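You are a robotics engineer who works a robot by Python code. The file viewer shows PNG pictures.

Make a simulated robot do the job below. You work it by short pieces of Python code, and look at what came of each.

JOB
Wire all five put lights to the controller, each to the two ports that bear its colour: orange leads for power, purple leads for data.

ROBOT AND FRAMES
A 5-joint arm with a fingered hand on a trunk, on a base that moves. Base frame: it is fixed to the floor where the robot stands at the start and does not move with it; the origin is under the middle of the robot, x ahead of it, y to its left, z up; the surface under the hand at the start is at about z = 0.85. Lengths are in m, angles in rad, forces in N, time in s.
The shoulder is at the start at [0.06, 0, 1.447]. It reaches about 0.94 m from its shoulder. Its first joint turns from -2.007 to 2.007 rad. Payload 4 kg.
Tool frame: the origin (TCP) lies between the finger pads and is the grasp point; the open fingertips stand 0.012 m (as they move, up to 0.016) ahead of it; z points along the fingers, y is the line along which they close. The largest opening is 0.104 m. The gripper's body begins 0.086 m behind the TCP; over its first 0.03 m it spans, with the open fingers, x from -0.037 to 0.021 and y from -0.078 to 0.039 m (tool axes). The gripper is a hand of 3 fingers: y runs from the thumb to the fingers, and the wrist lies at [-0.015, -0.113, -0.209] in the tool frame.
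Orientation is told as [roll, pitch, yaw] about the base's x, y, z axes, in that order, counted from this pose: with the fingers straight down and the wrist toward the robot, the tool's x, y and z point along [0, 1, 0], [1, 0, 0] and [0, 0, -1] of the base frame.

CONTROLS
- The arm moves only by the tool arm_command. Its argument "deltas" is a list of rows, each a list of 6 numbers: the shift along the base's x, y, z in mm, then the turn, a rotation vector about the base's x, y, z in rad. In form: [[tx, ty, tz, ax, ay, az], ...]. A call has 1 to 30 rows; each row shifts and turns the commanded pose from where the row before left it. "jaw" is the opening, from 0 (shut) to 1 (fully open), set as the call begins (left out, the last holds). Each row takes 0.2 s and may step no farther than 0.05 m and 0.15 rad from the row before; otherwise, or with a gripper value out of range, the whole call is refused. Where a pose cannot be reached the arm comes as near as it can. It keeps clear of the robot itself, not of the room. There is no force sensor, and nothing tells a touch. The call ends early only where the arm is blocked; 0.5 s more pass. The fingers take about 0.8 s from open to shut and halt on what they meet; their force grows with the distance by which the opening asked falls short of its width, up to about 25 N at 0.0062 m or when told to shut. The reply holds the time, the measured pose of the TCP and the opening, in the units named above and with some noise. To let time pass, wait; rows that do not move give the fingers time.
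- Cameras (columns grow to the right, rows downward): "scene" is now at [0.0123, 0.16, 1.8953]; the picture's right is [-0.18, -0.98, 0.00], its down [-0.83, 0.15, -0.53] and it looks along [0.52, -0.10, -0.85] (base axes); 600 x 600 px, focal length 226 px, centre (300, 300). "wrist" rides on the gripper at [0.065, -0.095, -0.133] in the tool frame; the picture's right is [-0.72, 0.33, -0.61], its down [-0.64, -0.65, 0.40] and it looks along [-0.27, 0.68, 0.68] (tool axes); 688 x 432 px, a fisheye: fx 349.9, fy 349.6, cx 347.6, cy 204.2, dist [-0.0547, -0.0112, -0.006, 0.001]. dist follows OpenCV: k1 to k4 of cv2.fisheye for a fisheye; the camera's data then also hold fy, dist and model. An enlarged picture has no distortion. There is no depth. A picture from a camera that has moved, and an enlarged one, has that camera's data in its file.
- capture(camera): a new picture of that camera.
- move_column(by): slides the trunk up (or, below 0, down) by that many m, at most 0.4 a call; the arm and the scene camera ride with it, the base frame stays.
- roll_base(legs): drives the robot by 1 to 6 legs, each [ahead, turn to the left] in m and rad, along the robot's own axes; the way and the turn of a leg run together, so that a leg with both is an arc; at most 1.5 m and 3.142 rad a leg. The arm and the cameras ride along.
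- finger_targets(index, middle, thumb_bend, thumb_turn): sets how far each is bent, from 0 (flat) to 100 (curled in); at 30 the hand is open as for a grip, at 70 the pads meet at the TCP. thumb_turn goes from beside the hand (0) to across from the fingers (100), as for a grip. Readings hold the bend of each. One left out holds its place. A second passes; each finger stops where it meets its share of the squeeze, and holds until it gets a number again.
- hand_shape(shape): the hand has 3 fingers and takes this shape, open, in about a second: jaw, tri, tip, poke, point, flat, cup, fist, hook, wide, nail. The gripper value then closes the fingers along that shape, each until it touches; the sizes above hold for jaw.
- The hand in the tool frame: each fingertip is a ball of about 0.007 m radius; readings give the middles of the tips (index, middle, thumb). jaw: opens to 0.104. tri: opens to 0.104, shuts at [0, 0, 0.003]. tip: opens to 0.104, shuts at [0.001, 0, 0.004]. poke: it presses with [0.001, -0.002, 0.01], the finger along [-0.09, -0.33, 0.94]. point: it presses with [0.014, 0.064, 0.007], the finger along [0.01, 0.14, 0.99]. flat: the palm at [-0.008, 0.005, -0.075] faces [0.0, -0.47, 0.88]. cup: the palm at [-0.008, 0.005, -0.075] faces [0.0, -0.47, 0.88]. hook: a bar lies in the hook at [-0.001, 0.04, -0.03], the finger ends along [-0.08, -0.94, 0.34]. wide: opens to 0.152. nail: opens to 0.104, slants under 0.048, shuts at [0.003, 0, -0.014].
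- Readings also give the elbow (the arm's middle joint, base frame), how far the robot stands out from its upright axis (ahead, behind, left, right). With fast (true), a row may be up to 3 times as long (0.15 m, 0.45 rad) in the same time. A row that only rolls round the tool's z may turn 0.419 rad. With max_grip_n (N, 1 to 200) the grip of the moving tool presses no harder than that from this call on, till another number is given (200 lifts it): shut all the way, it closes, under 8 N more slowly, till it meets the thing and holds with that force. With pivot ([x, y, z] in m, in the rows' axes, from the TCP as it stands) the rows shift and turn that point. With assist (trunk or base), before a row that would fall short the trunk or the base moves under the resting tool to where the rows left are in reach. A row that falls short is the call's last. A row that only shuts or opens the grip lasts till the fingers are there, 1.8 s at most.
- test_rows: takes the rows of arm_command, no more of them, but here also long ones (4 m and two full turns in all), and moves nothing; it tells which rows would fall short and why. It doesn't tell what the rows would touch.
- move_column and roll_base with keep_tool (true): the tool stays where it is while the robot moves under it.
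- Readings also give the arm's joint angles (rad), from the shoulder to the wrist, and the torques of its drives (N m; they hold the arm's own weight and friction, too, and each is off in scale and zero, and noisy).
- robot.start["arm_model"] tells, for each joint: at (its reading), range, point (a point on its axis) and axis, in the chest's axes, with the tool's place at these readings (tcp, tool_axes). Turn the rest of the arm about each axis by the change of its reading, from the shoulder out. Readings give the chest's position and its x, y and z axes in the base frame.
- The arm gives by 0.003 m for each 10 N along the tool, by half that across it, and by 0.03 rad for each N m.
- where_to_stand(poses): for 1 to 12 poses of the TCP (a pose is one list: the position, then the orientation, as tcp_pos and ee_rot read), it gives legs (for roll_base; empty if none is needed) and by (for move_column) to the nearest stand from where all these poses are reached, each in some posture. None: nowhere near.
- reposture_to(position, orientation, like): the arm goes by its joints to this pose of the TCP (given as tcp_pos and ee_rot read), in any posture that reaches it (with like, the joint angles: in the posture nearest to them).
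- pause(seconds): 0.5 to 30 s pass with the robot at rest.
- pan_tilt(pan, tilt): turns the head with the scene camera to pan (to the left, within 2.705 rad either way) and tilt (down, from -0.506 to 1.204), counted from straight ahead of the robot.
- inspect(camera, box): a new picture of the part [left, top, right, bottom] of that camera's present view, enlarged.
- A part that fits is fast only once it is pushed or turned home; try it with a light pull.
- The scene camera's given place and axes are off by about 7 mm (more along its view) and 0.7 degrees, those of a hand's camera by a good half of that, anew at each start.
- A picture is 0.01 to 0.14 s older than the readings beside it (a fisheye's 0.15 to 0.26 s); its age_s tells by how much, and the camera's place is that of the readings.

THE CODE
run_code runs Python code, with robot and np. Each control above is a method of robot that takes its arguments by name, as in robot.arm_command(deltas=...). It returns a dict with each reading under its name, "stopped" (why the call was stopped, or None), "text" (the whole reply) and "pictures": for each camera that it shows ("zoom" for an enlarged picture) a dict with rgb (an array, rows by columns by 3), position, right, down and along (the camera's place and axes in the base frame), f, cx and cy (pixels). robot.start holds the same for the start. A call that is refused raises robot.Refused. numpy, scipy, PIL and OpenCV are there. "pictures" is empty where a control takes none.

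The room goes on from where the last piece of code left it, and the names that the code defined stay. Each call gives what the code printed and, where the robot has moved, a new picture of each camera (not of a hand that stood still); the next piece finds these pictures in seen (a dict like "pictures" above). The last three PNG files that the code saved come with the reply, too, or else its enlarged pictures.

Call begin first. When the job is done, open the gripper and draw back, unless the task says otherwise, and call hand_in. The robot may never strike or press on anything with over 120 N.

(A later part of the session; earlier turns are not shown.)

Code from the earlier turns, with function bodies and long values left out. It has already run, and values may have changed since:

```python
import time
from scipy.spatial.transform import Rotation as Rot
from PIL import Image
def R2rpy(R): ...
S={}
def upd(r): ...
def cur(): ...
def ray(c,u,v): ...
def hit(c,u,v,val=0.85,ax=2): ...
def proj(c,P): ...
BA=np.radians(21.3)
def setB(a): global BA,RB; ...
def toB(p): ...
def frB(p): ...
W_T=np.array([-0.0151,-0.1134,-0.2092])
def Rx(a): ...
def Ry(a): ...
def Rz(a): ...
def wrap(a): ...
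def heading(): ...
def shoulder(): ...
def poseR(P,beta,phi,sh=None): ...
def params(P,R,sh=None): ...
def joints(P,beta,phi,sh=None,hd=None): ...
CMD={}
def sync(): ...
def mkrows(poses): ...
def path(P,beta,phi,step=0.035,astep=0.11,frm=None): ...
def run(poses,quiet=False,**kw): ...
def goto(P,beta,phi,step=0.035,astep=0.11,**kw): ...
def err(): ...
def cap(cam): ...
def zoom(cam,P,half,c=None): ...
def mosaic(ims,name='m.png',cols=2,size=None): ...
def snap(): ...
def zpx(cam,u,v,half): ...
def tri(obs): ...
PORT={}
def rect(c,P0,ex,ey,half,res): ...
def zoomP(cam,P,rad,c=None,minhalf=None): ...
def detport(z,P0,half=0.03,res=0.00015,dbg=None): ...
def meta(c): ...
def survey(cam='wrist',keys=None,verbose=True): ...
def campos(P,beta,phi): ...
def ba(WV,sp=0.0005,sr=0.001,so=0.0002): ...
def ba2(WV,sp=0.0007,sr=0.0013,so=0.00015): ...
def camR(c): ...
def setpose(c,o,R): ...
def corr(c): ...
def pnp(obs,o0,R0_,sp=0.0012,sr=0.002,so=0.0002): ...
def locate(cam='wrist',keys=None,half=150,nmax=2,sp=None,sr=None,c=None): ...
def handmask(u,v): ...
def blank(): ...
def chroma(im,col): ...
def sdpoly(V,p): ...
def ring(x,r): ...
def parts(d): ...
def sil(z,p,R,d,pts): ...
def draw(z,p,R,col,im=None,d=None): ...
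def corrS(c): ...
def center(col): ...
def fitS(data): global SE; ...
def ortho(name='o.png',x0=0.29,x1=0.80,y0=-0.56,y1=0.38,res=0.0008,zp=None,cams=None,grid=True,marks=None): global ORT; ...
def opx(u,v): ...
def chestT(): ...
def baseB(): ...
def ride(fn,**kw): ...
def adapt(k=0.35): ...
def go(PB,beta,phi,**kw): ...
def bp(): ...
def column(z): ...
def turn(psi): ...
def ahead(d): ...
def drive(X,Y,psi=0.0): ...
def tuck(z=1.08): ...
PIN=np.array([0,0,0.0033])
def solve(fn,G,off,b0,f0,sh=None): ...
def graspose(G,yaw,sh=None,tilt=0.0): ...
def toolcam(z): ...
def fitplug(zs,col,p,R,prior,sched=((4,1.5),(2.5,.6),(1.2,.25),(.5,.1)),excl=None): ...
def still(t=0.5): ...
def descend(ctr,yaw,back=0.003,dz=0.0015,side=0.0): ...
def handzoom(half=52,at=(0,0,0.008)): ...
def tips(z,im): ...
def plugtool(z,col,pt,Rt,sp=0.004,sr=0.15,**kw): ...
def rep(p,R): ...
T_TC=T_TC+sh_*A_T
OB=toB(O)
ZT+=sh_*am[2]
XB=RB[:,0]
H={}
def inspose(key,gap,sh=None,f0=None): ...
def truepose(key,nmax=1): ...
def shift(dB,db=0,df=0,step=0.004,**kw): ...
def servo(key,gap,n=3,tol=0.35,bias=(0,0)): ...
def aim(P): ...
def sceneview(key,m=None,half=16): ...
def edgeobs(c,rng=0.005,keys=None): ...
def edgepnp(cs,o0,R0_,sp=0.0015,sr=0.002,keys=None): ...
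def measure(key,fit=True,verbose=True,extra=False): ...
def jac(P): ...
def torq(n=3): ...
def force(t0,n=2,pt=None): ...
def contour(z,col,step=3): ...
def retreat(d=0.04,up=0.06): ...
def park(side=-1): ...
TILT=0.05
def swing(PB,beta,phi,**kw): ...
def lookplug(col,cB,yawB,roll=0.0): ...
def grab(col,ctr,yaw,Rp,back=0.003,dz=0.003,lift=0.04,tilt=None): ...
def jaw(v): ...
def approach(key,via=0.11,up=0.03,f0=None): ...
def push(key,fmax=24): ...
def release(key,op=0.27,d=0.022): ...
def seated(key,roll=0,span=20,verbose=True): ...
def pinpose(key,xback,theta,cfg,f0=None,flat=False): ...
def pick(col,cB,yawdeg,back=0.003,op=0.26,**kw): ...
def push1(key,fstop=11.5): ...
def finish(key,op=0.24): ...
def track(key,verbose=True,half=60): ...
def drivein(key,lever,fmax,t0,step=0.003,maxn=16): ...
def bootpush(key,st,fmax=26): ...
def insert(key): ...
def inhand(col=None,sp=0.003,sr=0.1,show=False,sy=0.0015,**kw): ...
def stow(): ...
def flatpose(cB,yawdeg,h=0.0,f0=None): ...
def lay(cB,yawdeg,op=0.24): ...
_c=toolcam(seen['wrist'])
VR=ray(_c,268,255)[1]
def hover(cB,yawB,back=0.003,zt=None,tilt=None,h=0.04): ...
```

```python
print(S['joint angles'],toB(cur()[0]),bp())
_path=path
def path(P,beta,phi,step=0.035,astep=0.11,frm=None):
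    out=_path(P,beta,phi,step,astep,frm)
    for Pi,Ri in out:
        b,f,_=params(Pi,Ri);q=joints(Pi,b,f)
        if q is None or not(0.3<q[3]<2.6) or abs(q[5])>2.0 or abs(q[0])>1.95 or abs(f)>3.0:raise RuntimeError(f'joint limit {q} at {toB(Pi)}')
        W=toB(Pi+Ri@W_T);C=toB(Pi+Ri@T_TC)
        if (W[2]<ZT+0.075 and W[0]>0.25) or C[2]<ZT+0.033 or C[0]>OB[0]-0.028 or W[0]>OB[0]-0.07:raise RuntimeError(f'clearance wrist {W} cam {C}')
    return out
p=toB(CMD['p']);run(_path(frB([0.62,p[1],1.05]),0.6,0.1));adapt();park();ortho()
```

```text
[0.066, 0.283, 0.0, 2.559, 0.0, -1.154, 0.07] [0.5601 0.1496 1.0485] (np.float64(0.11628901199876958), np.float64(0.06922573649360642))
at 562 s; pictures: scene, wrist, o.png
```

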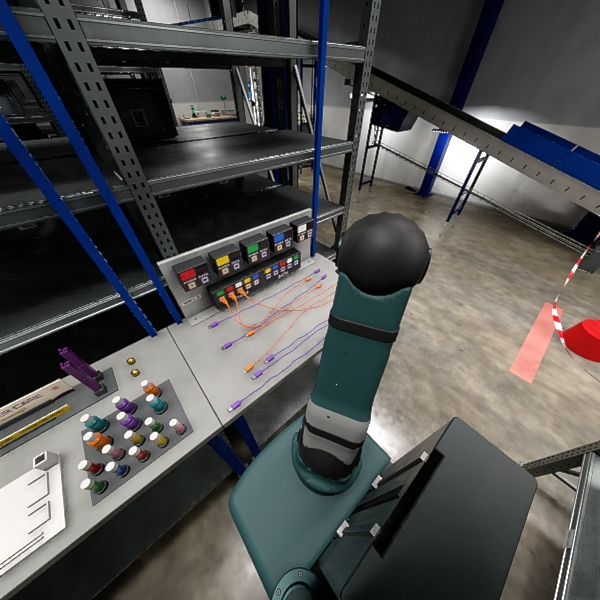

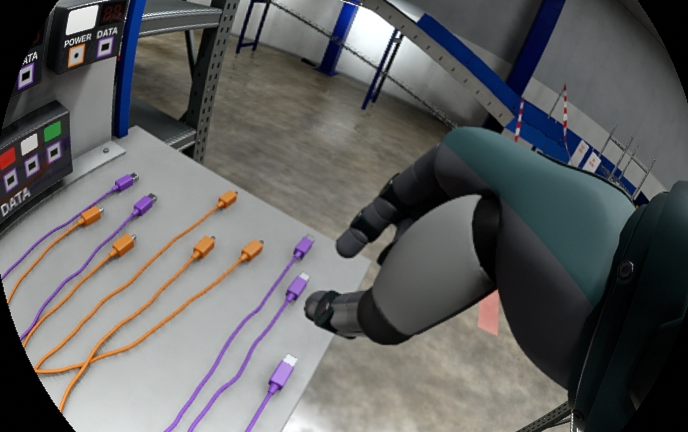

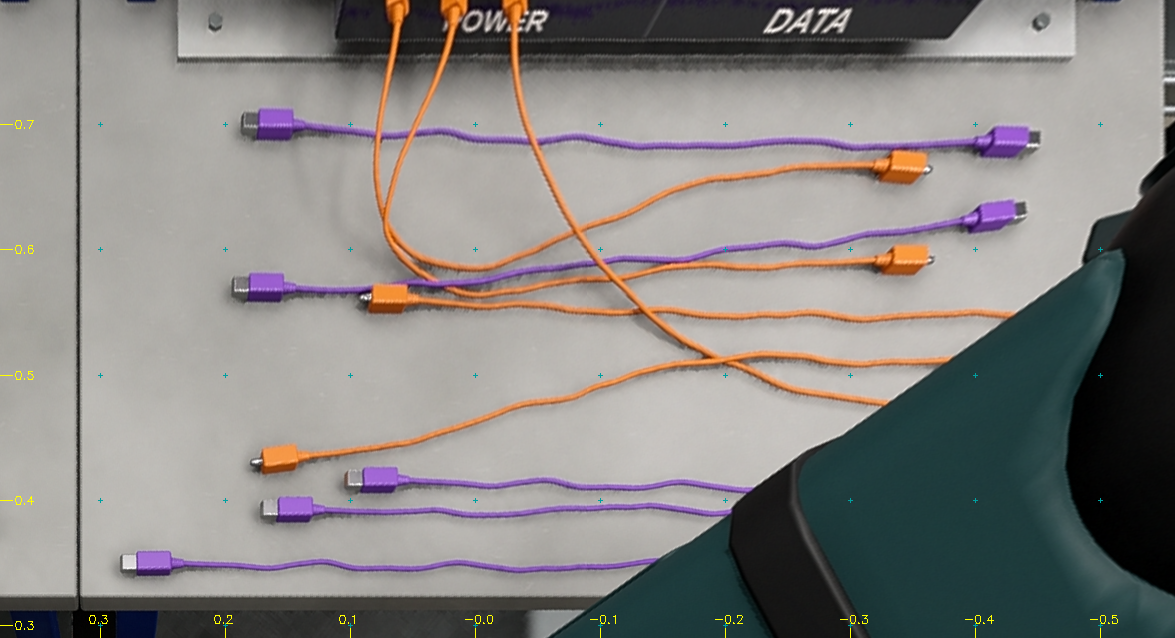

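```python
def lay(cB,op=0.24,yawdeg=None):
    """lay the held plug flat; its yaw follows from the arm unless given"""
    b,f=bp();ctr=H['pt']-0.014*H['Rt'][:,0];G=frB([cB[0],cB[1],ZT+0.007])
    if yawdeg is None:P,R,b,f,e=solve(lambda R:(R@H['Rt'][:,2])[:2],G,ctr,b,f)
    else:
        u=Rz(np.radians(yawdeg)+BA)[:,0];P,R,b,f,e=solve(lambda R:np.r_[R@H['Rt'][:,0]-u,0.3*(R@H['Rt'][:,2])[:2]],G,ctr,b,f)
    Rp=R@H['Rt'];rpy=np.degrees(Rot.from_matrix(RB.T@Rp).as_euler('xyz'));print('lay rpy',rpy.round(1),b,f);assert abs(rpy[0])<22 and abs(rpy[1])<10 and b>0.4
    h=max(CMD['p'][2]-P[2],0.02);goto(P+[0,0,h],b,f,step=0.015,astep=0.08)
    goto(P+[0,0,0.014],b,f,step=0.01);t0=torq(3)
    for h in np.arange(0.011,-0.003,-0.002):
        goto(P+[0,0,h],b,f);F=force(t0,1,PIN)
        if F[2]<-1.5:break
    print('laid at',round(h,4));jaw(op);still();goto(CMD['p']+[0,0,0.04],b,f,step=0.008)
stow();drive(0.0,-0.40,0.0)
pick('P',[0.561,0.070],90,op=0.23)
mosaic([H['look'],H['im']],size=500)
```

```text
base [ 0.0029 -0.3958 -0.0019] [0.1432, -0.3703, 0.367] [0.1453, -0.3682, 1.1219]
grasp theta 36.1 cfg 1 q [-0.6932  0.8913  0.      1.6812  0.     -0.2616  0.9228] cam z 1.015
plug [0.5611 0.0694 0.8587] yaw 88.8 tilt [-0.3 -2. ] 248 0.039
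down to -0.0005 F [-0.5 -1.1 -0.4]
expected [11.853  -0.2714 15.7542]
[11.4972 -1.9341 16.3696] n 181 0.03 width 0.0059
held: theta 39.3 skew -3.5 roll -3.2 pinch in plug frame [-17.2109  -0.5167   2.9613]
Traceback (most recent call last):
  File "code54", line 15, in <module>
    pick('P',[0.561,0.070],90,op=0.23)
    ~~~~^^^^^^^^^^^^^^^^^^^^^^^^^^^^^^
  File "code46", line 6, in pick
    assert 0.009<S['gripper_width']<0.0165 and H['n']>110,'poor grip'
           ^^^^^^^^^^^^^^^^^^^^^^^^^^^^^^^^^^^^^^^^^^^^^^
AssertionError: poor grip
at 596 s; pictures: scene, wrist, 1164_zoom.png, 1183_zoom.png
```

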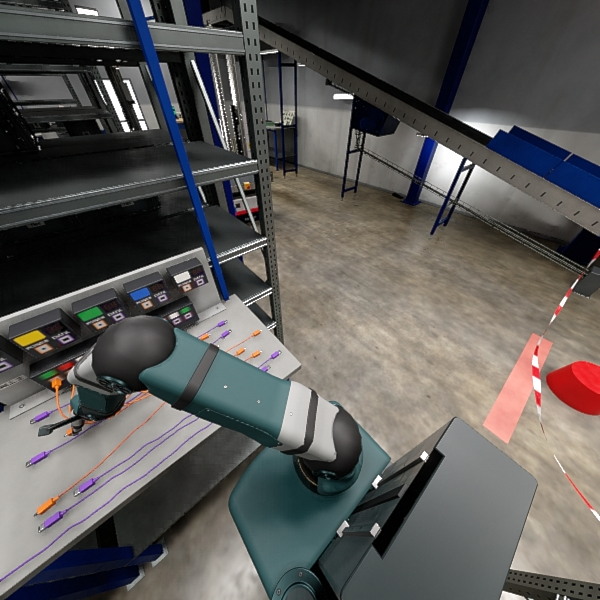

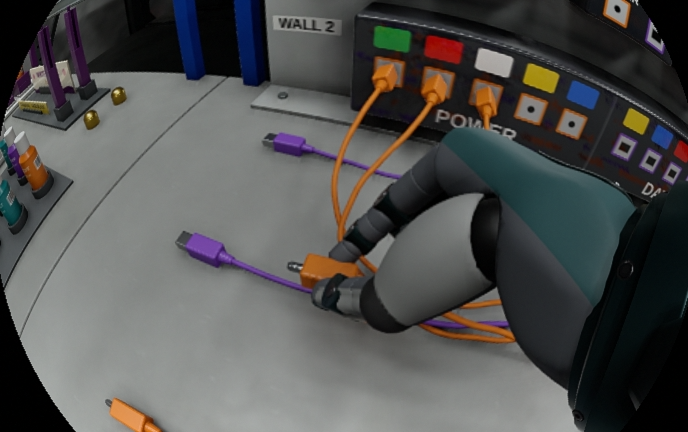

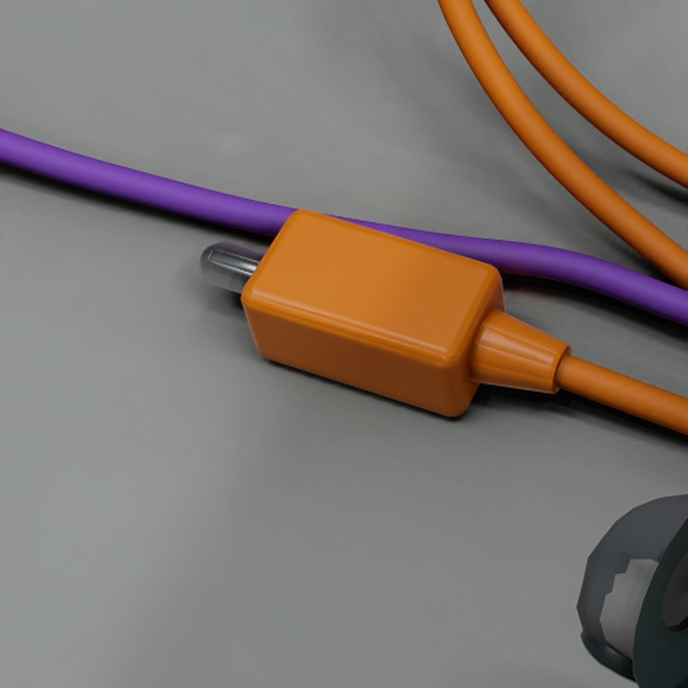

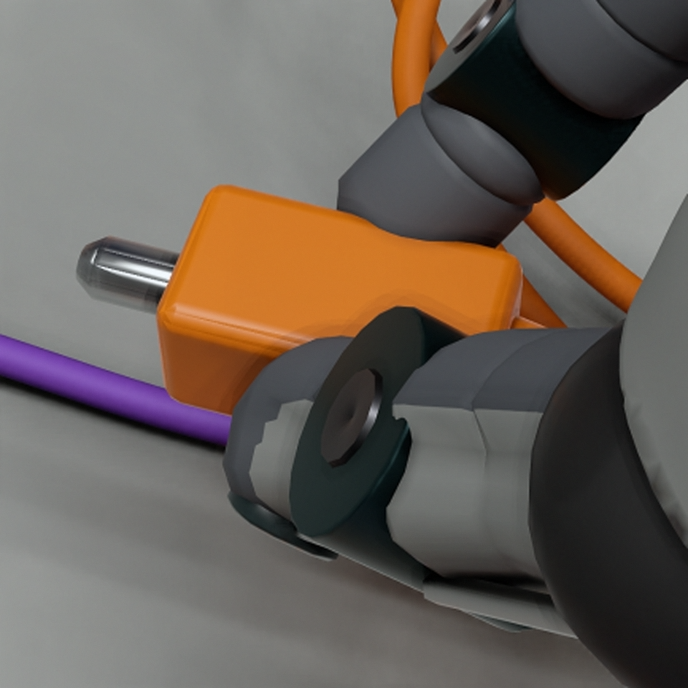

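```python
def pick(col,cB,yawdeg,back=0.003,op=0.25,**kw):
    jaw(op);g=hover(cB,np.radians(yawdeg),back)
    ctr,yaw,im,Rp,i=lookplug(col,cB,np.radians(yawdeg));H['look']=im
    assert i['n']>140,'poor fit'
    grab(col,ctr,yaw,Rp,back,**kw)
    assert 0.004<S['gripper_width']<0.0165 and H['n']>70,'poor grip'
go([0.55,0.04,0.96],*bp(),step=0.02)
approach('CPyel',via=0.13)
m=servo('CPyel',0.0025,tol=0.5);rep(H['pt'],H['Rt'])
ok=insert('CPyel');print(ok)
```

```text
roll 58.2 e 0.0 q [-0.4772  0.9143  0.      1.3314  0.      0.3413  2.6212] cam [ 0.6978 -0.1314  1.0835]
tip [-12.97   0.97  -1.42] front [-22.46   0.94  -1.47] rpy [60.4 -0.3  0.2] edges 69 0.51 fit 177 off [-1.4  0.6 -1.2]
tip [-2.17 -0.44 -0.6 ] front [-11.67  -0.47  -0.6 ] rpy [60.1 -0.   0.2] edges 84 0.86 fit 177 off [-1.1  0.1 -1.9]
tip [-2.86 -0.17  0.21] front [-12.36  -0.2    0.21] rpy [60.  -0.   0.2] edges 84 0.85 fit 176 off [-1.4 -0.1 -1.7]
held: theta 39.4 skew -4.4 roll -1.5 pinch in plug frame [-17.5001   0.1047   3.9758]
1.5 [-0.1 -0.2 -0. ] | 3.0 [-0.3  0.   0.2] | 4.5 [ 0.1 -0.3  0.4] | 6.0 [ 2.5 -0.   1.3] | 7.5 [3.3 0.4 1.1] | 
tip [ 2.54  1.08 -1.29] front [-6.94  0.63 -0.98] rpy [59.2  1.9  2.7] edges 90 0.75 fit 175 off [-2.7  0.2 -2.2]
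2.5 [0. 0.] F [5.7 0.7 1.5]   x -5.72 rpy [58.3  2.5  1.7] n 147
2.5 [ 0.4 -0.7] F [8.2 1.1 1.1]   x -4.96 rpy [57.9  1.8  1.4] n 147
2.5 [ 0.4 -0.5] F [10.7  1.4  0.5]   x -4.1 rpy [57.4 -0.5  1.3] n 156
2.5 [0.3 0. ] F [8.7 0.8 1.1]   x -0.16 rpy [57.7  1.3  1.5] n 155
2.5 [ 0.4 -0.3] F [13.9  1.6 -0.5]   x -0.07 rpy [57.9  1.   0.5] n 155
pull [-4.5 -0.5 -1. ]   x -0.31 rpy [61.7  1.9 -1.6] n 149
CPyel SEAT front [-0.36  0.46  0.04] rpy [62.   0.3 -1.7] n 227 0.026 edges 101
True
at 636 s; pictures: scene, wrist, m.png
```

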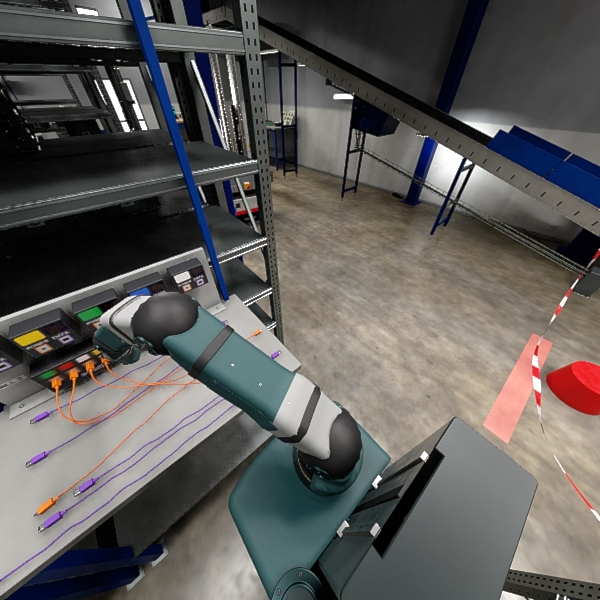

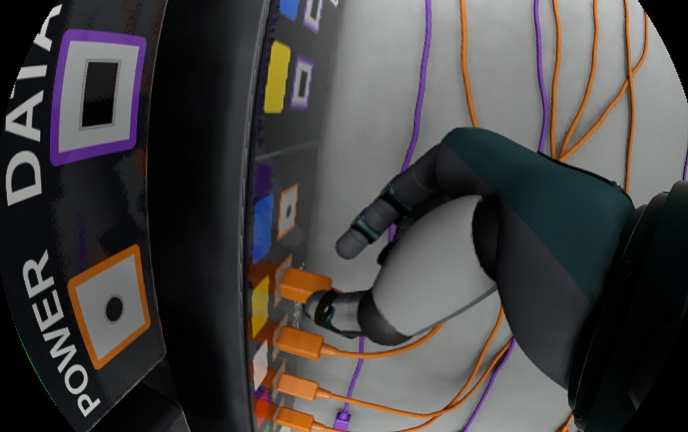

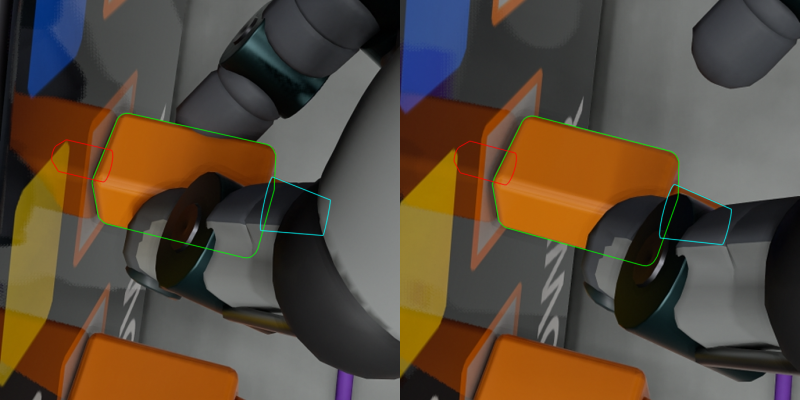

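```python
retreat(0.035,0.07);stow();drive(0.0,-0.31,0.0)
pick('P',[0.434,0.157],97,op=0.22)
go([0.5,0.05,0.96],*bp(),step=0.02)
approach('CPblu',via=0.13)
m=servo('CPblu',0.0025,tol=0.5);rep(H['pt'],H['Rt'])
ok=insert('CPblu');print(ok)
if ok:retreat(0.035,0.07);park();ortho()
```

```text
base [-0.0014 -0.3106  0.0029] [0.1108, -0.2936, 0.37] [0.1106, -0.2902, 1.1218]
grasp theta 37.2 cfg 1 q [-0.8225  0.761   0.      2.0088  0.     -0.4707  0.9419] cam z 1.015
plug [0.4313 0.1571 0.858 ] yaw 97.5 tilt [-0.1 -2.2] 259 0.033
down to -0.0005 F [-0.2 -1.7  1.6]
expected [12.1144 -0.2732 15.4924]
[11.4279 -2.7581 16.1538] n 187 0.032 width 0.0092
held: theta 38.0 skew -2.6 roll -3.1 pinch in plug frame [-16.6847  -0.8058   3.5857]
roll 50.8 e 0.0 q [-0.2933  0.8068  0.      1.5139  0.      0.314   2.3829] cam [ 0.6998 -0.1549  1.0927]
tip [-12.52   0.37  -1.12] front [-22.02   0.37  -1.14] rpy [53.  -0.1  0. ] edges 86 0.54 fit 174 off [-1.1  0.4 -0.7]
tip [-2.01 -0.2  -0.35] front [-11.51  -0.18  -0.37] rpy [53.2 -0.2 -0.2] edges 99 0.69 fit 175 off [-0.7  0.3 -1.2]
held: theta 37.4 skew -2.9 roll -0.6 pinch in plug frame [-17.1289   0.0392   4.7992]
1.5 [ 0.5  0.1 -0.5] | 3.0 [ 0.3  0.  -0.2] | 4.5 [1.8 0.  0.7] | 6.0 [ 2.2 -0.1  1.2] | 7.5 [4.4 0.5 1.2] | 
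tip [ 2.7   0.57 -0.75] front [-6.76 -0.12 -0.26] rpy [51.3  2.9  4.2] edges 100 0.54 fit 184 off [-2.  -0.6 -0.9]
2.5 [0. 0.] F [6.1 1.  1.3]   x -5.85 rpy [50.4  2.   3.1] n 155
2.5 [ 0.8 -0.5] F [ 9.5  1.6 -0.1]   x -4.73 rpy [50.6  0.8  1.9] n 153
2.5 [ 0.5 -0. ] F [8.  1.5 0.7]   x -1.6 rpy [50.6  1.2  1.3] n 148
2.5 [ 0.3 -0.3] F [ 9.3  1.2 -0.2]   x -0.08 rpy [50.9  0.7  0.6] n 157
2.5 [ 0. -0.] F [13.6  1.7  0.3]   x -0.05 rpy [50.9  0.7  0.4] n 157
pull [-4.7  1.2  0.2]   x -0.27 rpy [53.1  0.4 -1.7] n 151
CPblu SEAT front [-0.28  0.34  0.  ] rpy [53.9 -0.3 -1.4] n 215 0.02 edges 98
True
at 723 s; pictures: scene, wrist, m.png, o.png
```

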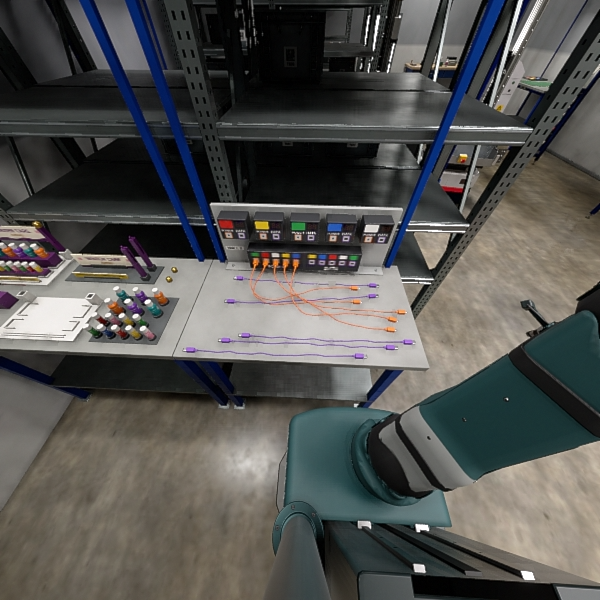

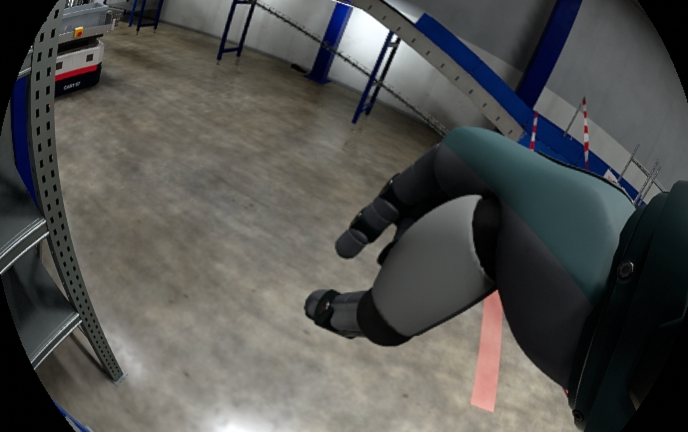

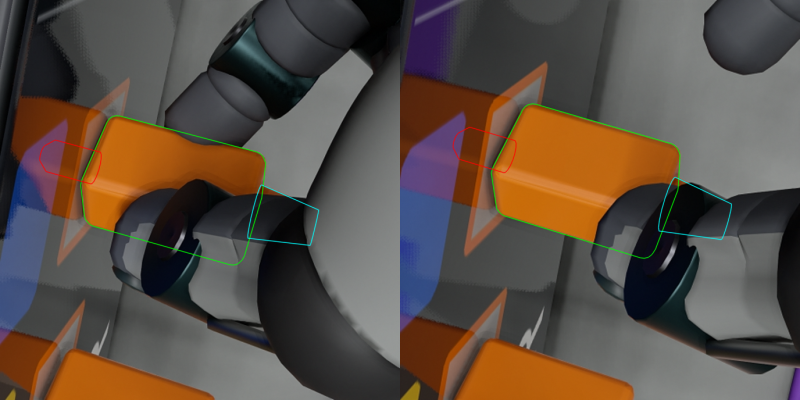

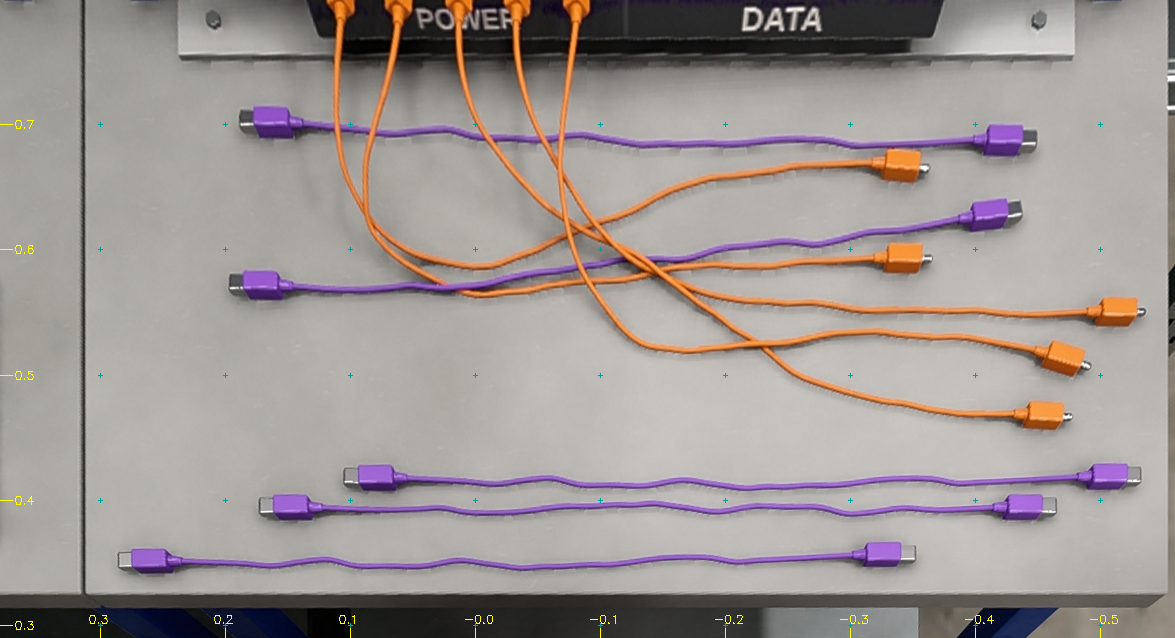

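```python
stow();drive(0.0,0.17,0.0)
pick('P',[0.668,-0.342],-90,op=0.22)
print(inspose('LPgrn',0.0));mosaic([H['look'],H['im']],size=500)
```

```text
base [ 0.0056  0.167  -0.0058] [-0.0609, 0.1618, 0.361] [-0.0549, 0.1578, 1.1218]
grasp theta 34.4 cfg -1 q [ 0.6659  1.1725  0.      1.0026  0.      0.1543 -0.8918] cam z 0.941
plug [ 0.6674 -0.341   0.8574] yaw -95.6 tilt [-0.2  1.3] 187 0.058
down to -0.0005 F [-0.2 -0.1 -2.9]
expected [-13.8787  -0.2739  13.4427]
[-14.3454   0.9828  12.6704] n 183 0.027 width 0.0127
held: theta 26.9 skew 0.4 roll -1.2 pinch in plug frame [-16.83     0.3434   2.0215]
{'P': array([0.7115, 0.175 , 1.0541]), 'R': array([[-0.7134, -0.2357,  0.6599],
       [-0.6284,  0.632 , -0.4536],
       [-0.3102, -0.7383, -0.599 ]]), 'b': np.float64(1.174919878933421), 'f': np.float64(-2.2070267376554225), 'e': np.float64(4.4269392033748717e-13), 'q': array([ 0.3158,  0.7699,  0.    ,  1.1075,  0.    ,  0.8683, -2.207 ]), 'roll': np.float64(-46.335866513184776), 'cam': array([ 0.6053, -0.0905,  1.1854])}
at 756 s; pictures: scene, wrist, m.png
```

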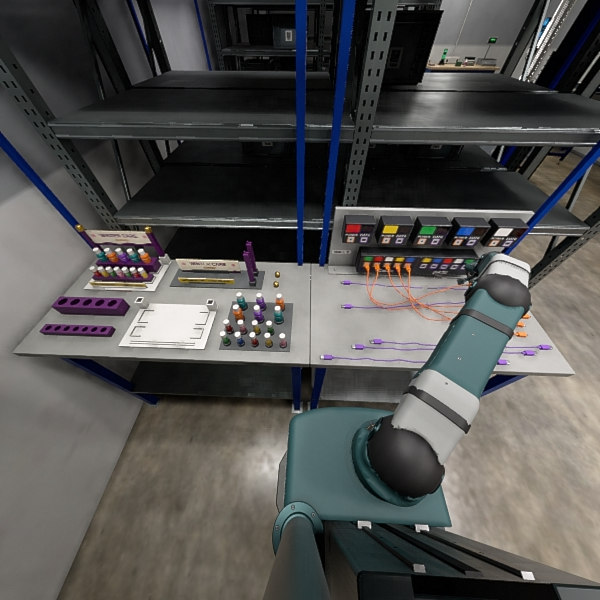

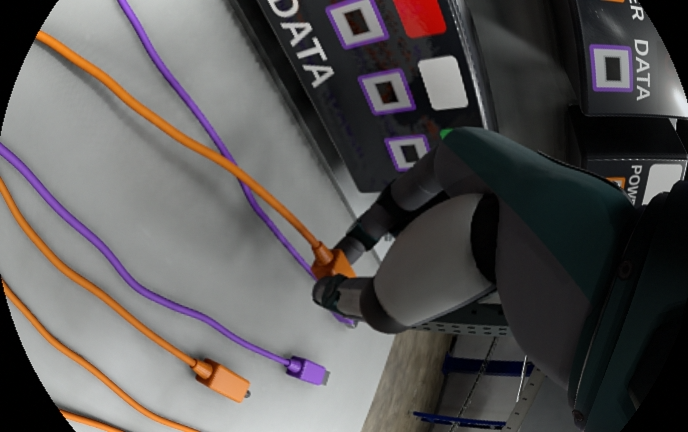

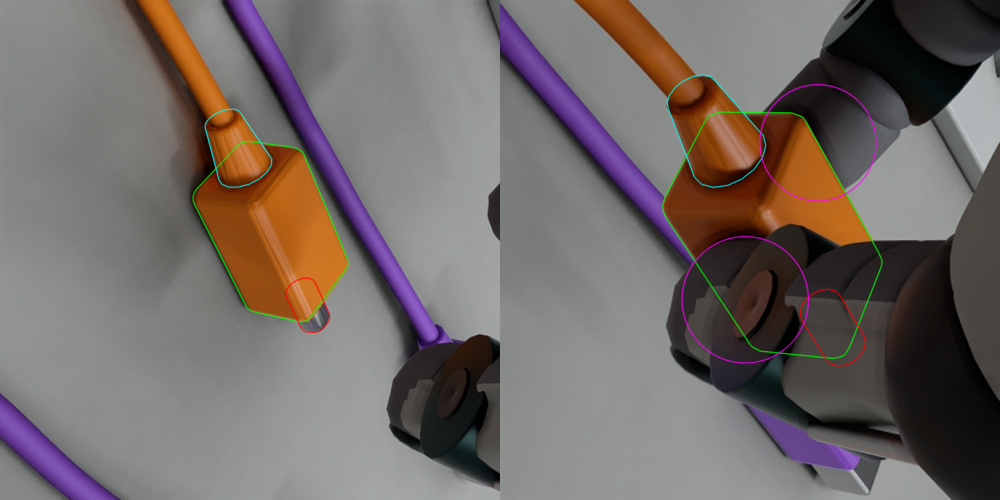

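```python
go([0.62,-0.30,0.99],*bp(),step=0.02)
approach('LPgrn',via=0.10,up=0.0)
aim(PORT['LPgrn'])
m=servo('LPgrn',0.004,tol=0.5);rep(H['pt'],H['Rt'])
def scenecam(key,half=20):
    c=corrS(cap('scene'));z=corrS(zoom('scene',PORT[key]-0.015*XB,half,c));z2=corrS(zoom('scene',PORT[key],50,c))
    o,R=c['position'],camR(c)
    for _ in range(2):o,R,i=edgepnp([z2,z],o,R,sp=0.003,sr=0.004)
    print('scene edges',i['n'],i.get('tot'),i['rms'],i['ports']);return setpose(z,o,R)
zs=scenecam('LPgrn');im=draw(zs,m['P']+m['R']@H['pt'],m['R']@H['Rt'],'P')
mosaic([H['im'],im])
```

```text
roll -46.3 e 0.0 q [ 0.3145  0.7751  0.      1.0986  0.      0.8722 -2.2056] cam [ 0.6053 -0.0906  1.1854]
tip [-12.86  -0.27  -1.78] front [-22.36  -0.23  -1.71] rpy [-45.1   0.5  -0.2] edges 71 0.52 fit 166 off [-1.3 -0.6 -0.9]
tip [-4.67 -0.23 -0.33] front [-14.17  -0.2   -0.42] rpy [-45.1  -0.5  -0.2] edges 73 0.48 fit 180 off [-1.9 -0.7 -1.6]
held: theta 25.6 skew -0.4 roll -2.0 pinch in plug frame [-16.9795   0.2342   1.5138]
scene edges 146 147 0.26 ['CPblu', 'CPgrn', 'CPred', 'CPwht', 'CPyel', 'LDred', 'LDyel', 'LPgrn', 'LPyel']
at 769 s; pictures: scene, wrist, m.png
```

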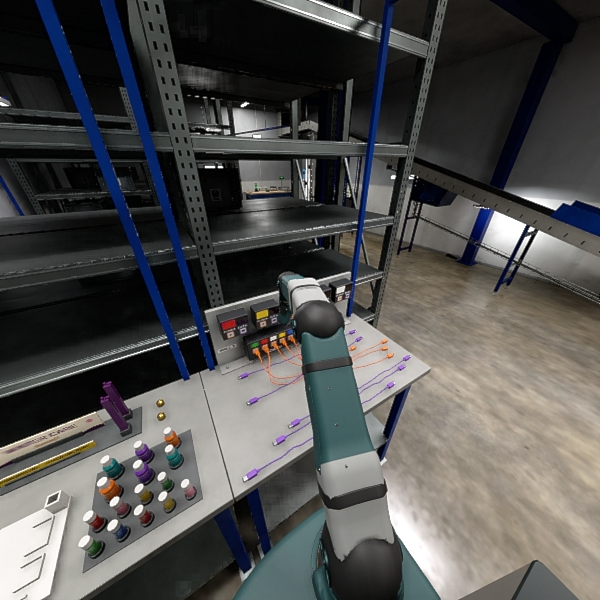

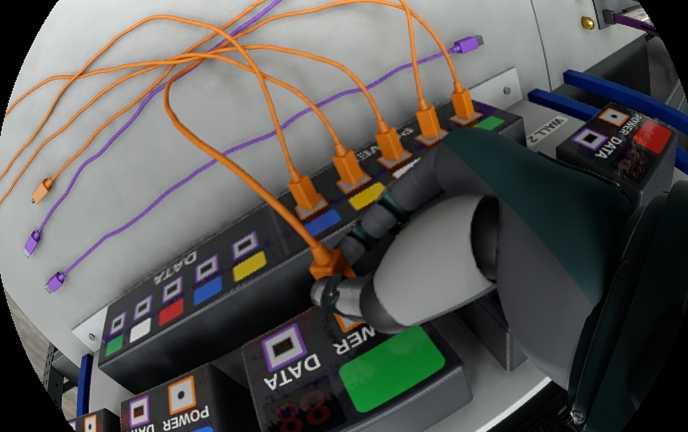

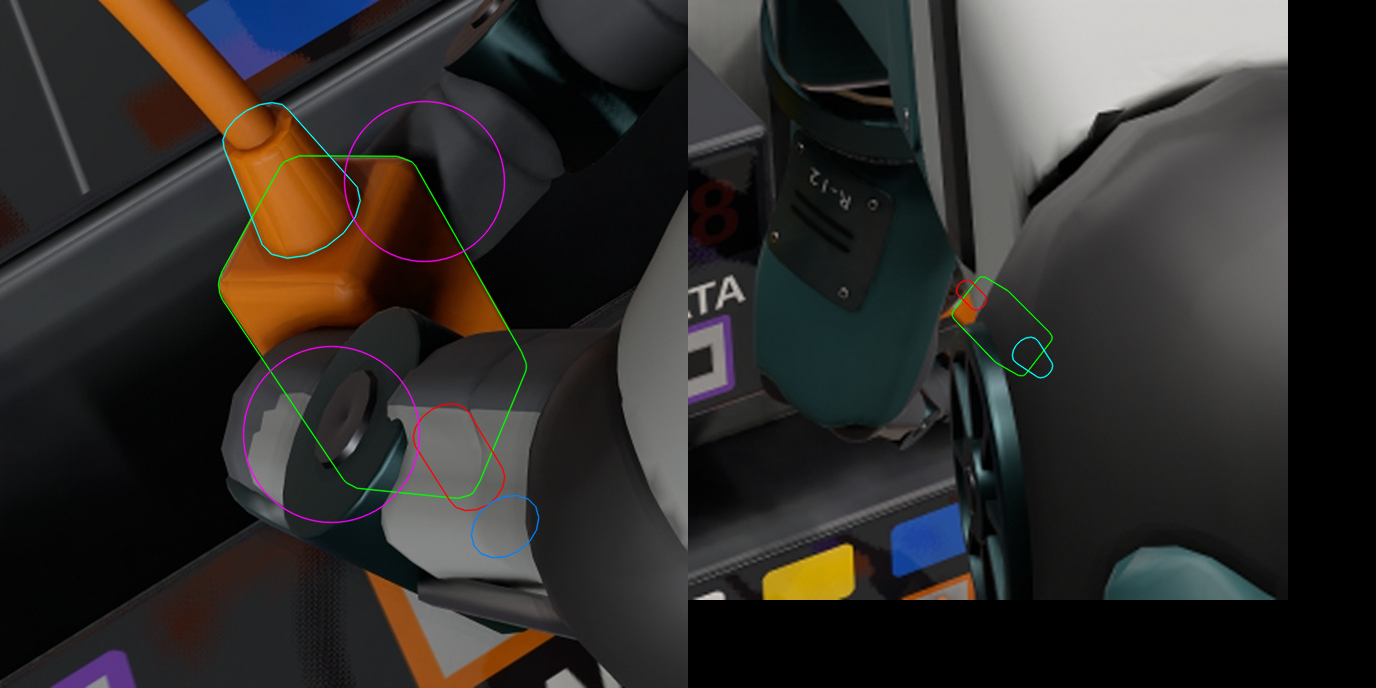

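```python
shift([0.002,0,0.0003]);ok=insert('LPgrn');print(ok)
```

```text
1.5 [-0.2  0.   0.2] | 3.0 [ 0.9 -0.2 -0.3] | 4.5 [1.2 0.2 0.1] | 6.0 [2.6 0.2 0.4] | 
tip [ 2.93 -0.16 -0.43] front [-6.57 -0.13 -0.44] rpy [-47.3  -0.   -0.2] edges 74 0.56 fit 162 off [-2.  -0.9 -1.3]
2.5 [0. 0.] F [ 4.  -0.4  1.3]   x -5.94 rpy [-46.7   1.1   0.5] n 144
2.5 [ 0.  -0.3] F [ 6.7 -1.2  1.1]   x -4.91 rpy [-45.8  -1.   -0.6] n 140
2.5 [-0.  0.] F [ 9.6 -1.6  1.5]   x -4.22 rpy [-44.9  -1.2  -0.9] n 149
2.5 [-0.   0.3] F [ 8.3 -1.6  2.3]   x -0.81 rpy [-45.5  -0.1  -0.6] n 149
2.5 [-0.  0.] F [10.9 -0.6  2.8]   x 0.42 rpy [-45.5  -0.6  -0.5] n 150
2.5 [-0.  0.] F [16.  -1.6  2.2]   x 0.4 rpy [-45.5  -0.6  -0.5] n 145
pull [-3.7  1.2  1.6]   x 0.08 rpy [-47.5   1.4   0.9] n 143
LPgrn SEAT front [-0.57 -0.25  0.23] rpy [-48.5   0.7   1.5] n 192 0.029 edges 60
True
at 801 s; pictures: scene, wrist, m.png
```

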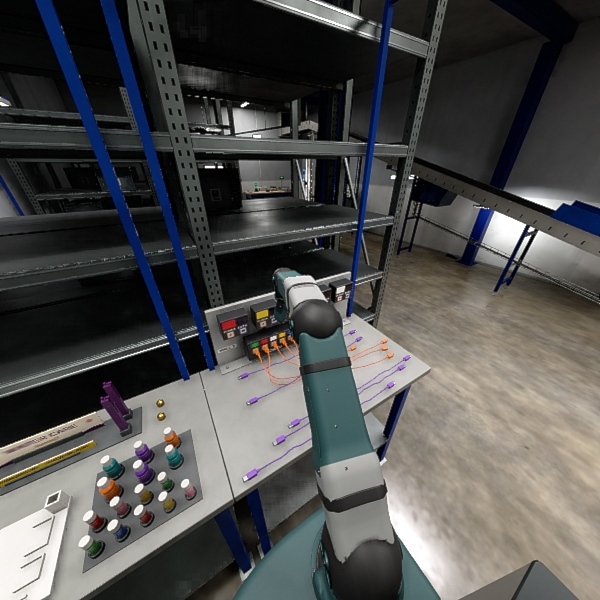

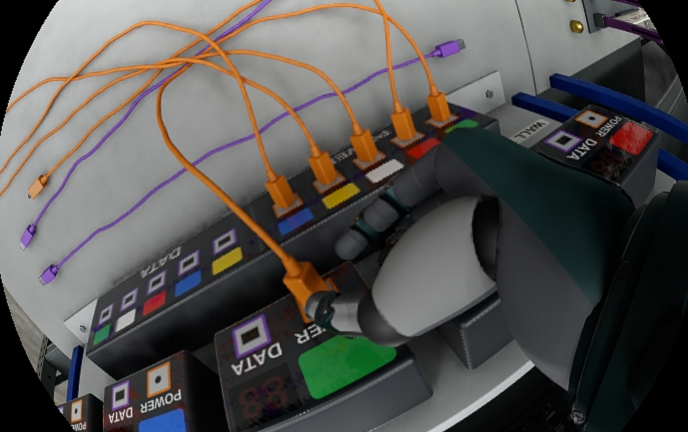

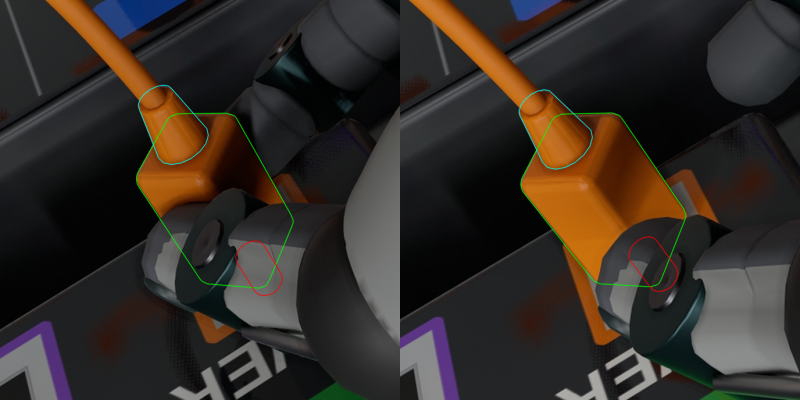

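```python
retreat(0.04,0.03);go([0.55,-0.15,1.12],0.7,-0.8)
p0=cur()[0]
r=upd(robot.roll_base(legs=[[-0.045,0],[0,0.5]],keep_tool=True));print(r['text']);print(toB(cur()[0]-p0),baseB());sync()
def shB(X,Y,psi=0,z=1.12):return frB([X+0.06*np.cos(psi),Y+0.06*np.sin(psi),z])
from scipy.optimize import brentq
def pickstand(cB,yawdeg,theta,X=0.0):
    u=np.array([np.cos(np.radians(yawdeg)),np.sin(np.radians(yawdeg)),0]);G=frB(np.array([cB[0],cB[1],ZT+0.0095])-0.003*u);best=None
    for Y in np.arange(-1.0,0.8,0.01):
        al=np.arctan2(cB[1]-Y,cB[0]-X-0.06);d=abs(np.degrees(wrap(np.radians(yawdeg)-al)))
        if not 35<d<140:continue
        g=graspose(G,np.radians(yawdeg)+BA,shB(X,Y),TILT)
        if g['e']<1e-3 and (best is None or abs(g['theta']-theta)<best[0]):best=(abs(g['theta']-theta),Y,g)
    _,Y,g=best;q=joints(g['P'],g['b'],g['f'],shB(X,Y,0,shoulder()[2]),BA);print('stand',X,round(Y,3),'theta',round(g['theta'],1),'cfg',g['cfg'],'q',q,'camz',round((g['P']+g['R']@T_TC)[2],3));return Y,g
def insstand(key,X=0.05,psi=0.0,z=None):
    cfg=np.sign(H['Rt'][0,0]);z=shoulder()[2] if z is None else z
    def f(Y):
        I=inspose(key,0.004,shB(X,Y,psi,z));return I['roll']
    y0=toB(PORT[key])[1];Y=brentq(f,y0+cfg*0.3,y0+cfg*1.1);I=inspose(key,-0.008,shB(X,Y,psi,z));q=joints(I['P'],I['b'],I['f'],shB(X,Y,psi,z),BA+psi)
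    print('insert stand',X,round(Y,3),'q',q,'cam',I['cam']);return Y,q
for th in (44,48,52):
    Y,g=pickstand([0.687,-0.425],-90,th,0.05)
    H.update(col='D',Rt=g['R'].T@Rz(BA-np.pi/2),pt=PIN+g['R'].T@(Rz(BA-np.pi/2)@[0.018,0,-0.003]))
    insstand('CDred',z=1.07)
```

```text
clock: 808.3
tcp_pos: [0.5664, 0.0556, 1.1213]
ee_rot: [-0.575, -0.04, 0.433]
gripper_width: 0.0251
shape: tip
bend: [60.0, 93.0, 60.0, 100.0]
fingertips: [[0.0008, 0.0185, 0.0038], [-0.0098, -0.0036, -0.0468], [0.0005, -0.0203, 0.0029]]
joint angles: [0.531, 0.237, 0.0, 1.854, 0.0, 0.182, -0.789]
joint torques: [-0.83, -13.22, 0.06, -6.64, -0.13, -0.89, 0.1]
elbow: [0.0945, 0.1507, 1.4412]
trunk travel left (down, up): [-0.635, 0.355]
robot x, y, heading: [-0.0768, 0.147, 0.361]
stands out: [0.612, 0.286, 0.326, 0.332]
chest position: [-0.0761, 0.1493, 1.1231]
chest axes: [[0.9349, 0.3549, 0.0001], [-0.3549, 0.9349, -0.0001], [-0.0001, 0.0, 1.0]]
head pan, tilt: [-0.52, 0.553]
cut short: leg 1
[-0.0011 -0.0021  0.0001] [-0.0172  0.1667 -0.0058]
stand 0.05 0.17 theta 43.8 cfg -1 q [ 0.768   1.2781  0.      0.8529  0.      0.0906 -1.0528] camz 0.918
insert stand 0.05 -0.84 q [-0.7932  1.3548  0.      0.3443  0.      0.5272 -1.0623] cam [ 0.5907 -0.3333  0.9873]
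stand 0.05 0.21 theta 47.7 cfg -1 q [ 0.7996  1.4108  0.      0.6126  0.      0.1501 -1.1123] camz 0.908
insert stand 0.05 -0.8 q [-0.7617  1.094   0.      0.8782  0.      0.2059 -1.1218] cam [ 0.5874 -0.3338  0.9774]
stand 0.05 0.25 theta 52.0 cfg -1 q None camz 0.897
insert stand 0.05 -0.764 q [-0.7322  0.9843  0.      1.1245  0.      0.0149 -1.1827] cam [ 0.5845 -0.3343  0.9663]
at 808 s; pictures: scene, wrist
```

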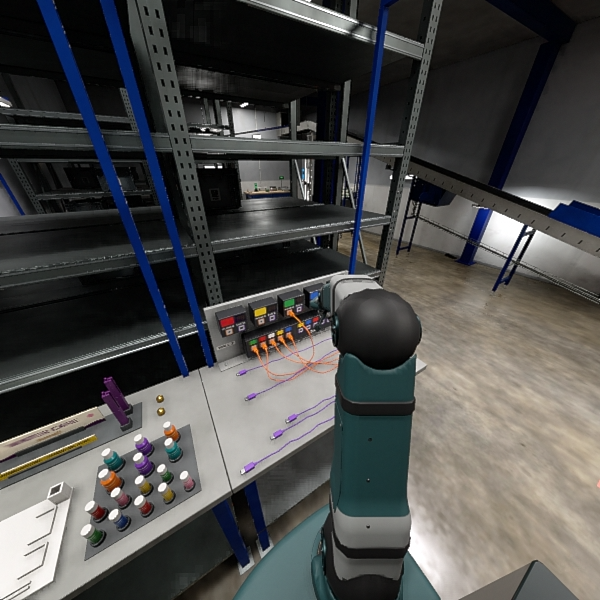

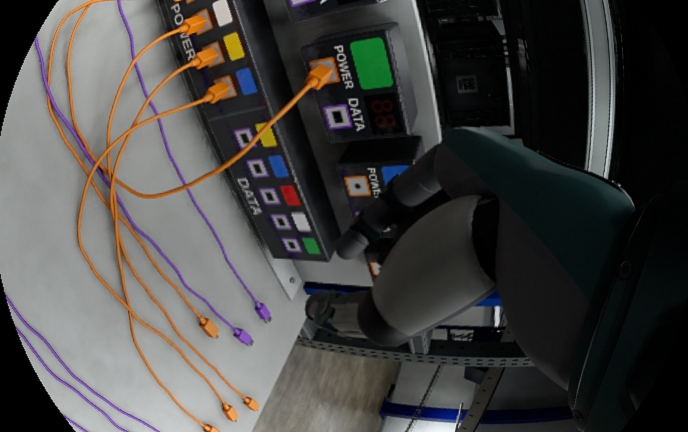

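```python
def cstep(d,dpsi,hold,b,f):
    B=baseB();mid=np.array([B[0]+d/2*np.cos(B[2]),B[1]+d/2*np.sin(B[2])]);a=B[2]+dpsi/2
    rel=Rz(-a)[:2,:2]@(np.array(hold[:2])-mid);P=B[:2]+Rz(B[2])[:2,:2]@rel
    go([P[0],P[1],hold[2]],b,f,step=0.04,astep=0.13)
    ride(robot.roll_base,legs=[[float(d),float(dpsi)]])
def cturn(psi,hold,b,f,st=0.2):
    for _ in range(40):
        d=psi-baseB()[2]
        if abs(d)<0.012:break
        n=int(np.ceil(abs(d)/st));cstep(0,d/n,hold,b,f)
def carry(X,Y,hold,b=None,f=None):
    b0,f0=bp();b=b0 if b is None else b;f=f0 if f is None else f
    assert X<=0.056
    go(hold,b,f,step=0.02)
    B=baseB()
    if abs(Y-B[1])>0.012:
        if B[0]>-0.01:cstep((-0.03-B[0])/np.cos(B[2]),0,hold,b,f)
        def valid(h,y):return abs(np.arctan2(hold[1]-y-0.06*np.sin(h),hold[0]-baseB()[0])-h)<1.83
        h=None
        for _ in range(30):
            B=baseB();rem=Y-B[1]
            if abs(rem)<0.008:break
            s=rem/np.ceil(abs(rem)/0.13)
            if h is None or not valid(h,B[1]+s/2):
                c=[x for x in(np.pi/2,-np.pi/2) if valid(x,B[1]+s/2)];c.sort(key=lambda x:-valid(x,Y));h=c[0];cturn(h,hold,b,f);continue
            assert B[0]<0.012
            cstep(s/np.sin(B[2]),0,hold,b,f)
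        cturn(0.0,hold,b,f)
    B=baseB()
    if abs(X-B[0])>0.004:cstep(X-B[0],0,hold,b,f)
    go(hold,b,f);print('base',baseB())
stow();column(1.07);drive(0.05,0.21,0.0)
pick('D',[0.687,-0.425],-90,back=0.004,op=0.23)
mosaic([H['look'],H['im']],size=500);insstand('CDred')
```

```text
base [ 0.0494  0.2085 -0.0032] [-0.0277, 0.2154, 0.365] [-0.0291, 0.2123, 1.07]
grasp theta 47.3 cfg -1 q [ 0.7936  1.2884  0.      0.6979  0.      0.192  -1.1068] cam z 0.909
plug [ 0.6854 -0.4212  0.8582] yaw -91.3 tilt [-0.1  0.2] 211 0.063
down to -0.0005 F [ 0.  -0.2  0.1]
expected [-11.0581  -0.2793  17.7245]
[-10.9376  -1.4883  18.062 ] n 167 0.028 width 0.0097
held: theta 44.2 skew 0.2 roll -0.6 pinch in plug frame [-18.9081  -0.1746   3.0547]
insert stand 0.05 -0.857 q None cam [ 0.59   -0.3335  0.9826]
at 839 s; pictures: scene, wrist, m.png
```

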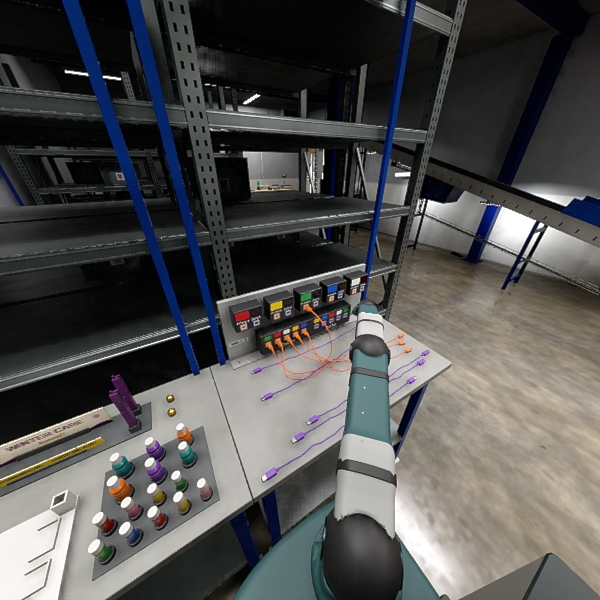

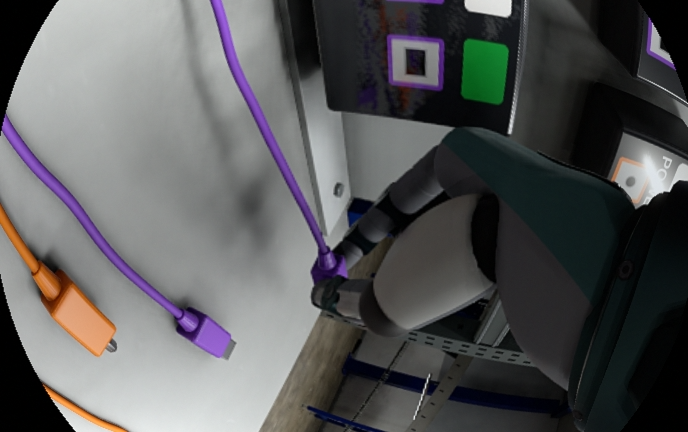

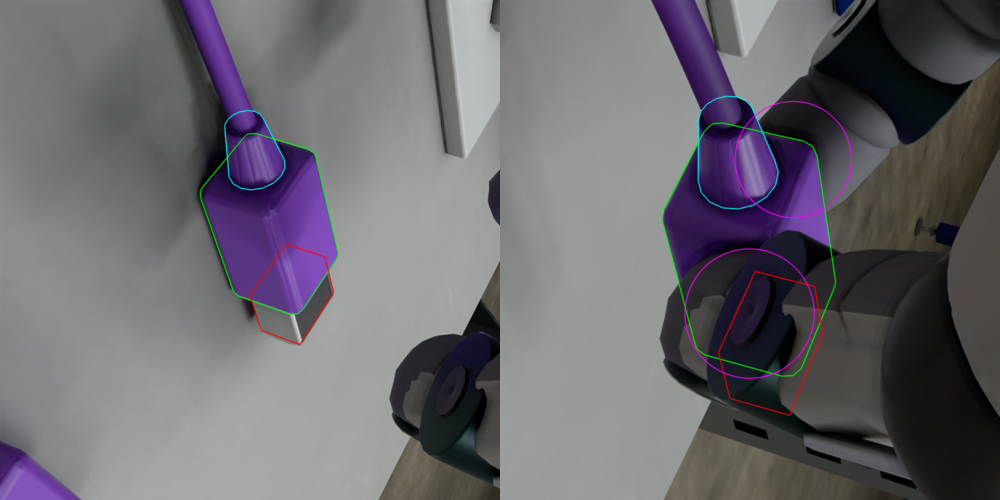

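```python
def baseok(X,Y):
    d=np.hypot(max(0.355-X,0),max(-0.56-Y,0));return X<=0.056 or d>=0.335
def carry(X,Y,hold,b=None,f=None):
    b0,f0=bp();b=b0 if b is None else b;f=f0 if f is None else f
    assert baseok(X,Y)
    go(hold,b,f,step=0.02)
    B=baseB()
    if abs(Y-B[1])>0.012:
        if B[0]>-0.01:
            n=int(np.ceil((B[0]+0.03)/0.1));d=(-0.03-B[0])/np.cos(B[2])/n
            for _ in range(n):cstep(d,0,hold,b,f)
        def valid(h,y):return bool(abs(np.arctan2(hold[1]-y-0.06*np.sin(h),hold[0]-baseB()[0])-h)<1.83)
        h=None
        for _ in range(30):
            B=baseB();rem=Y-B[1]
            if abs(rem)<0.008:break
            s=rem/np.ceil(abs(rem)/0.13)
            if h is None or not valid(h,B[1]+s/2):
                c=[x for x in(np.pi/2,-np.pi/2) if valid(x,B[1]+s/2)];c.sort(key=lambda x:-int(valid(x,Y)));h=c[0];cturn(h,hold,b,f);continue
            assert B[0]<0.012
            cstep(s/np.sin(B[2]),0,hold,b,f)
        cturn(0.0,hold,b,f)
    B=baseB()
    if abs(X-B[0])>0.004:
        n=int(np.ceil(abs(X-B[0])/0.1))
        for _ in range(n):cstep((X-B[0])/n,0,hold,b,f)
    go(hold,b,f);print('base',baseB())
Y,q=insstand('CDred',0.10);print(baseok(0.10,Y))
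t=time.time();go([0.63,-0.38,0.95],*bp(),step=0.02)
carry(0.10,Y,[0.56,-0.30,0.97],0.6,-1.05);print(time.time()-t)
inhand(show=True);print(inspose('CDred',0.0));aim(PORT['CDred']);Image.fromarray(H['im']).save('v.png')
```

```text
insert stand 0.1 -0.804 q [-0.8062  0.9734  0.      1.0972  0.      0.1233 -1.0351] cam [ 0.5899 -0.3334  0.9827]
True
!! None ["out of reach, approached as far as the arm can: row 4 (row 4: the arm would meet the robot's body; short by 0.006 m and 0.017 rad)"]
Traceback (most recent call last):
  File "code62", line 30, in <module>
    carry(0.10,Y,[0.56,-0.30,0.97],0.6,-1.05);print(time.time()-t)
    ~~~~~^^^^^^^^^^^^^^^^^^^^^^^^^^^^^^^^^^^^
  File "code62", line 21, in carry
    cstep(s/np.sin(B[2]),0,hold,b,f)
    ~~~~~^^^^^^^^^^^^^^^^^^^^^^^^^^^
  File "code61", line 4, in cstep
    go([P[0],P[1],hold[2]],b,f,step=0.04,astep=0.13)
    ~~^^^^^^^^^^^^^^^^^^^^^^^^^^^^^^^^^^^^^^^^^^^^^^
  File "code24", line 17, in go
    if r['bad']:raise RuntimeError('arm short')
                ^^^^^^^^^^^^^^^^^^^^^^^^^^^^^^^
RuntimeError: arm short
at 878 s; pictures: scene, wrist
```

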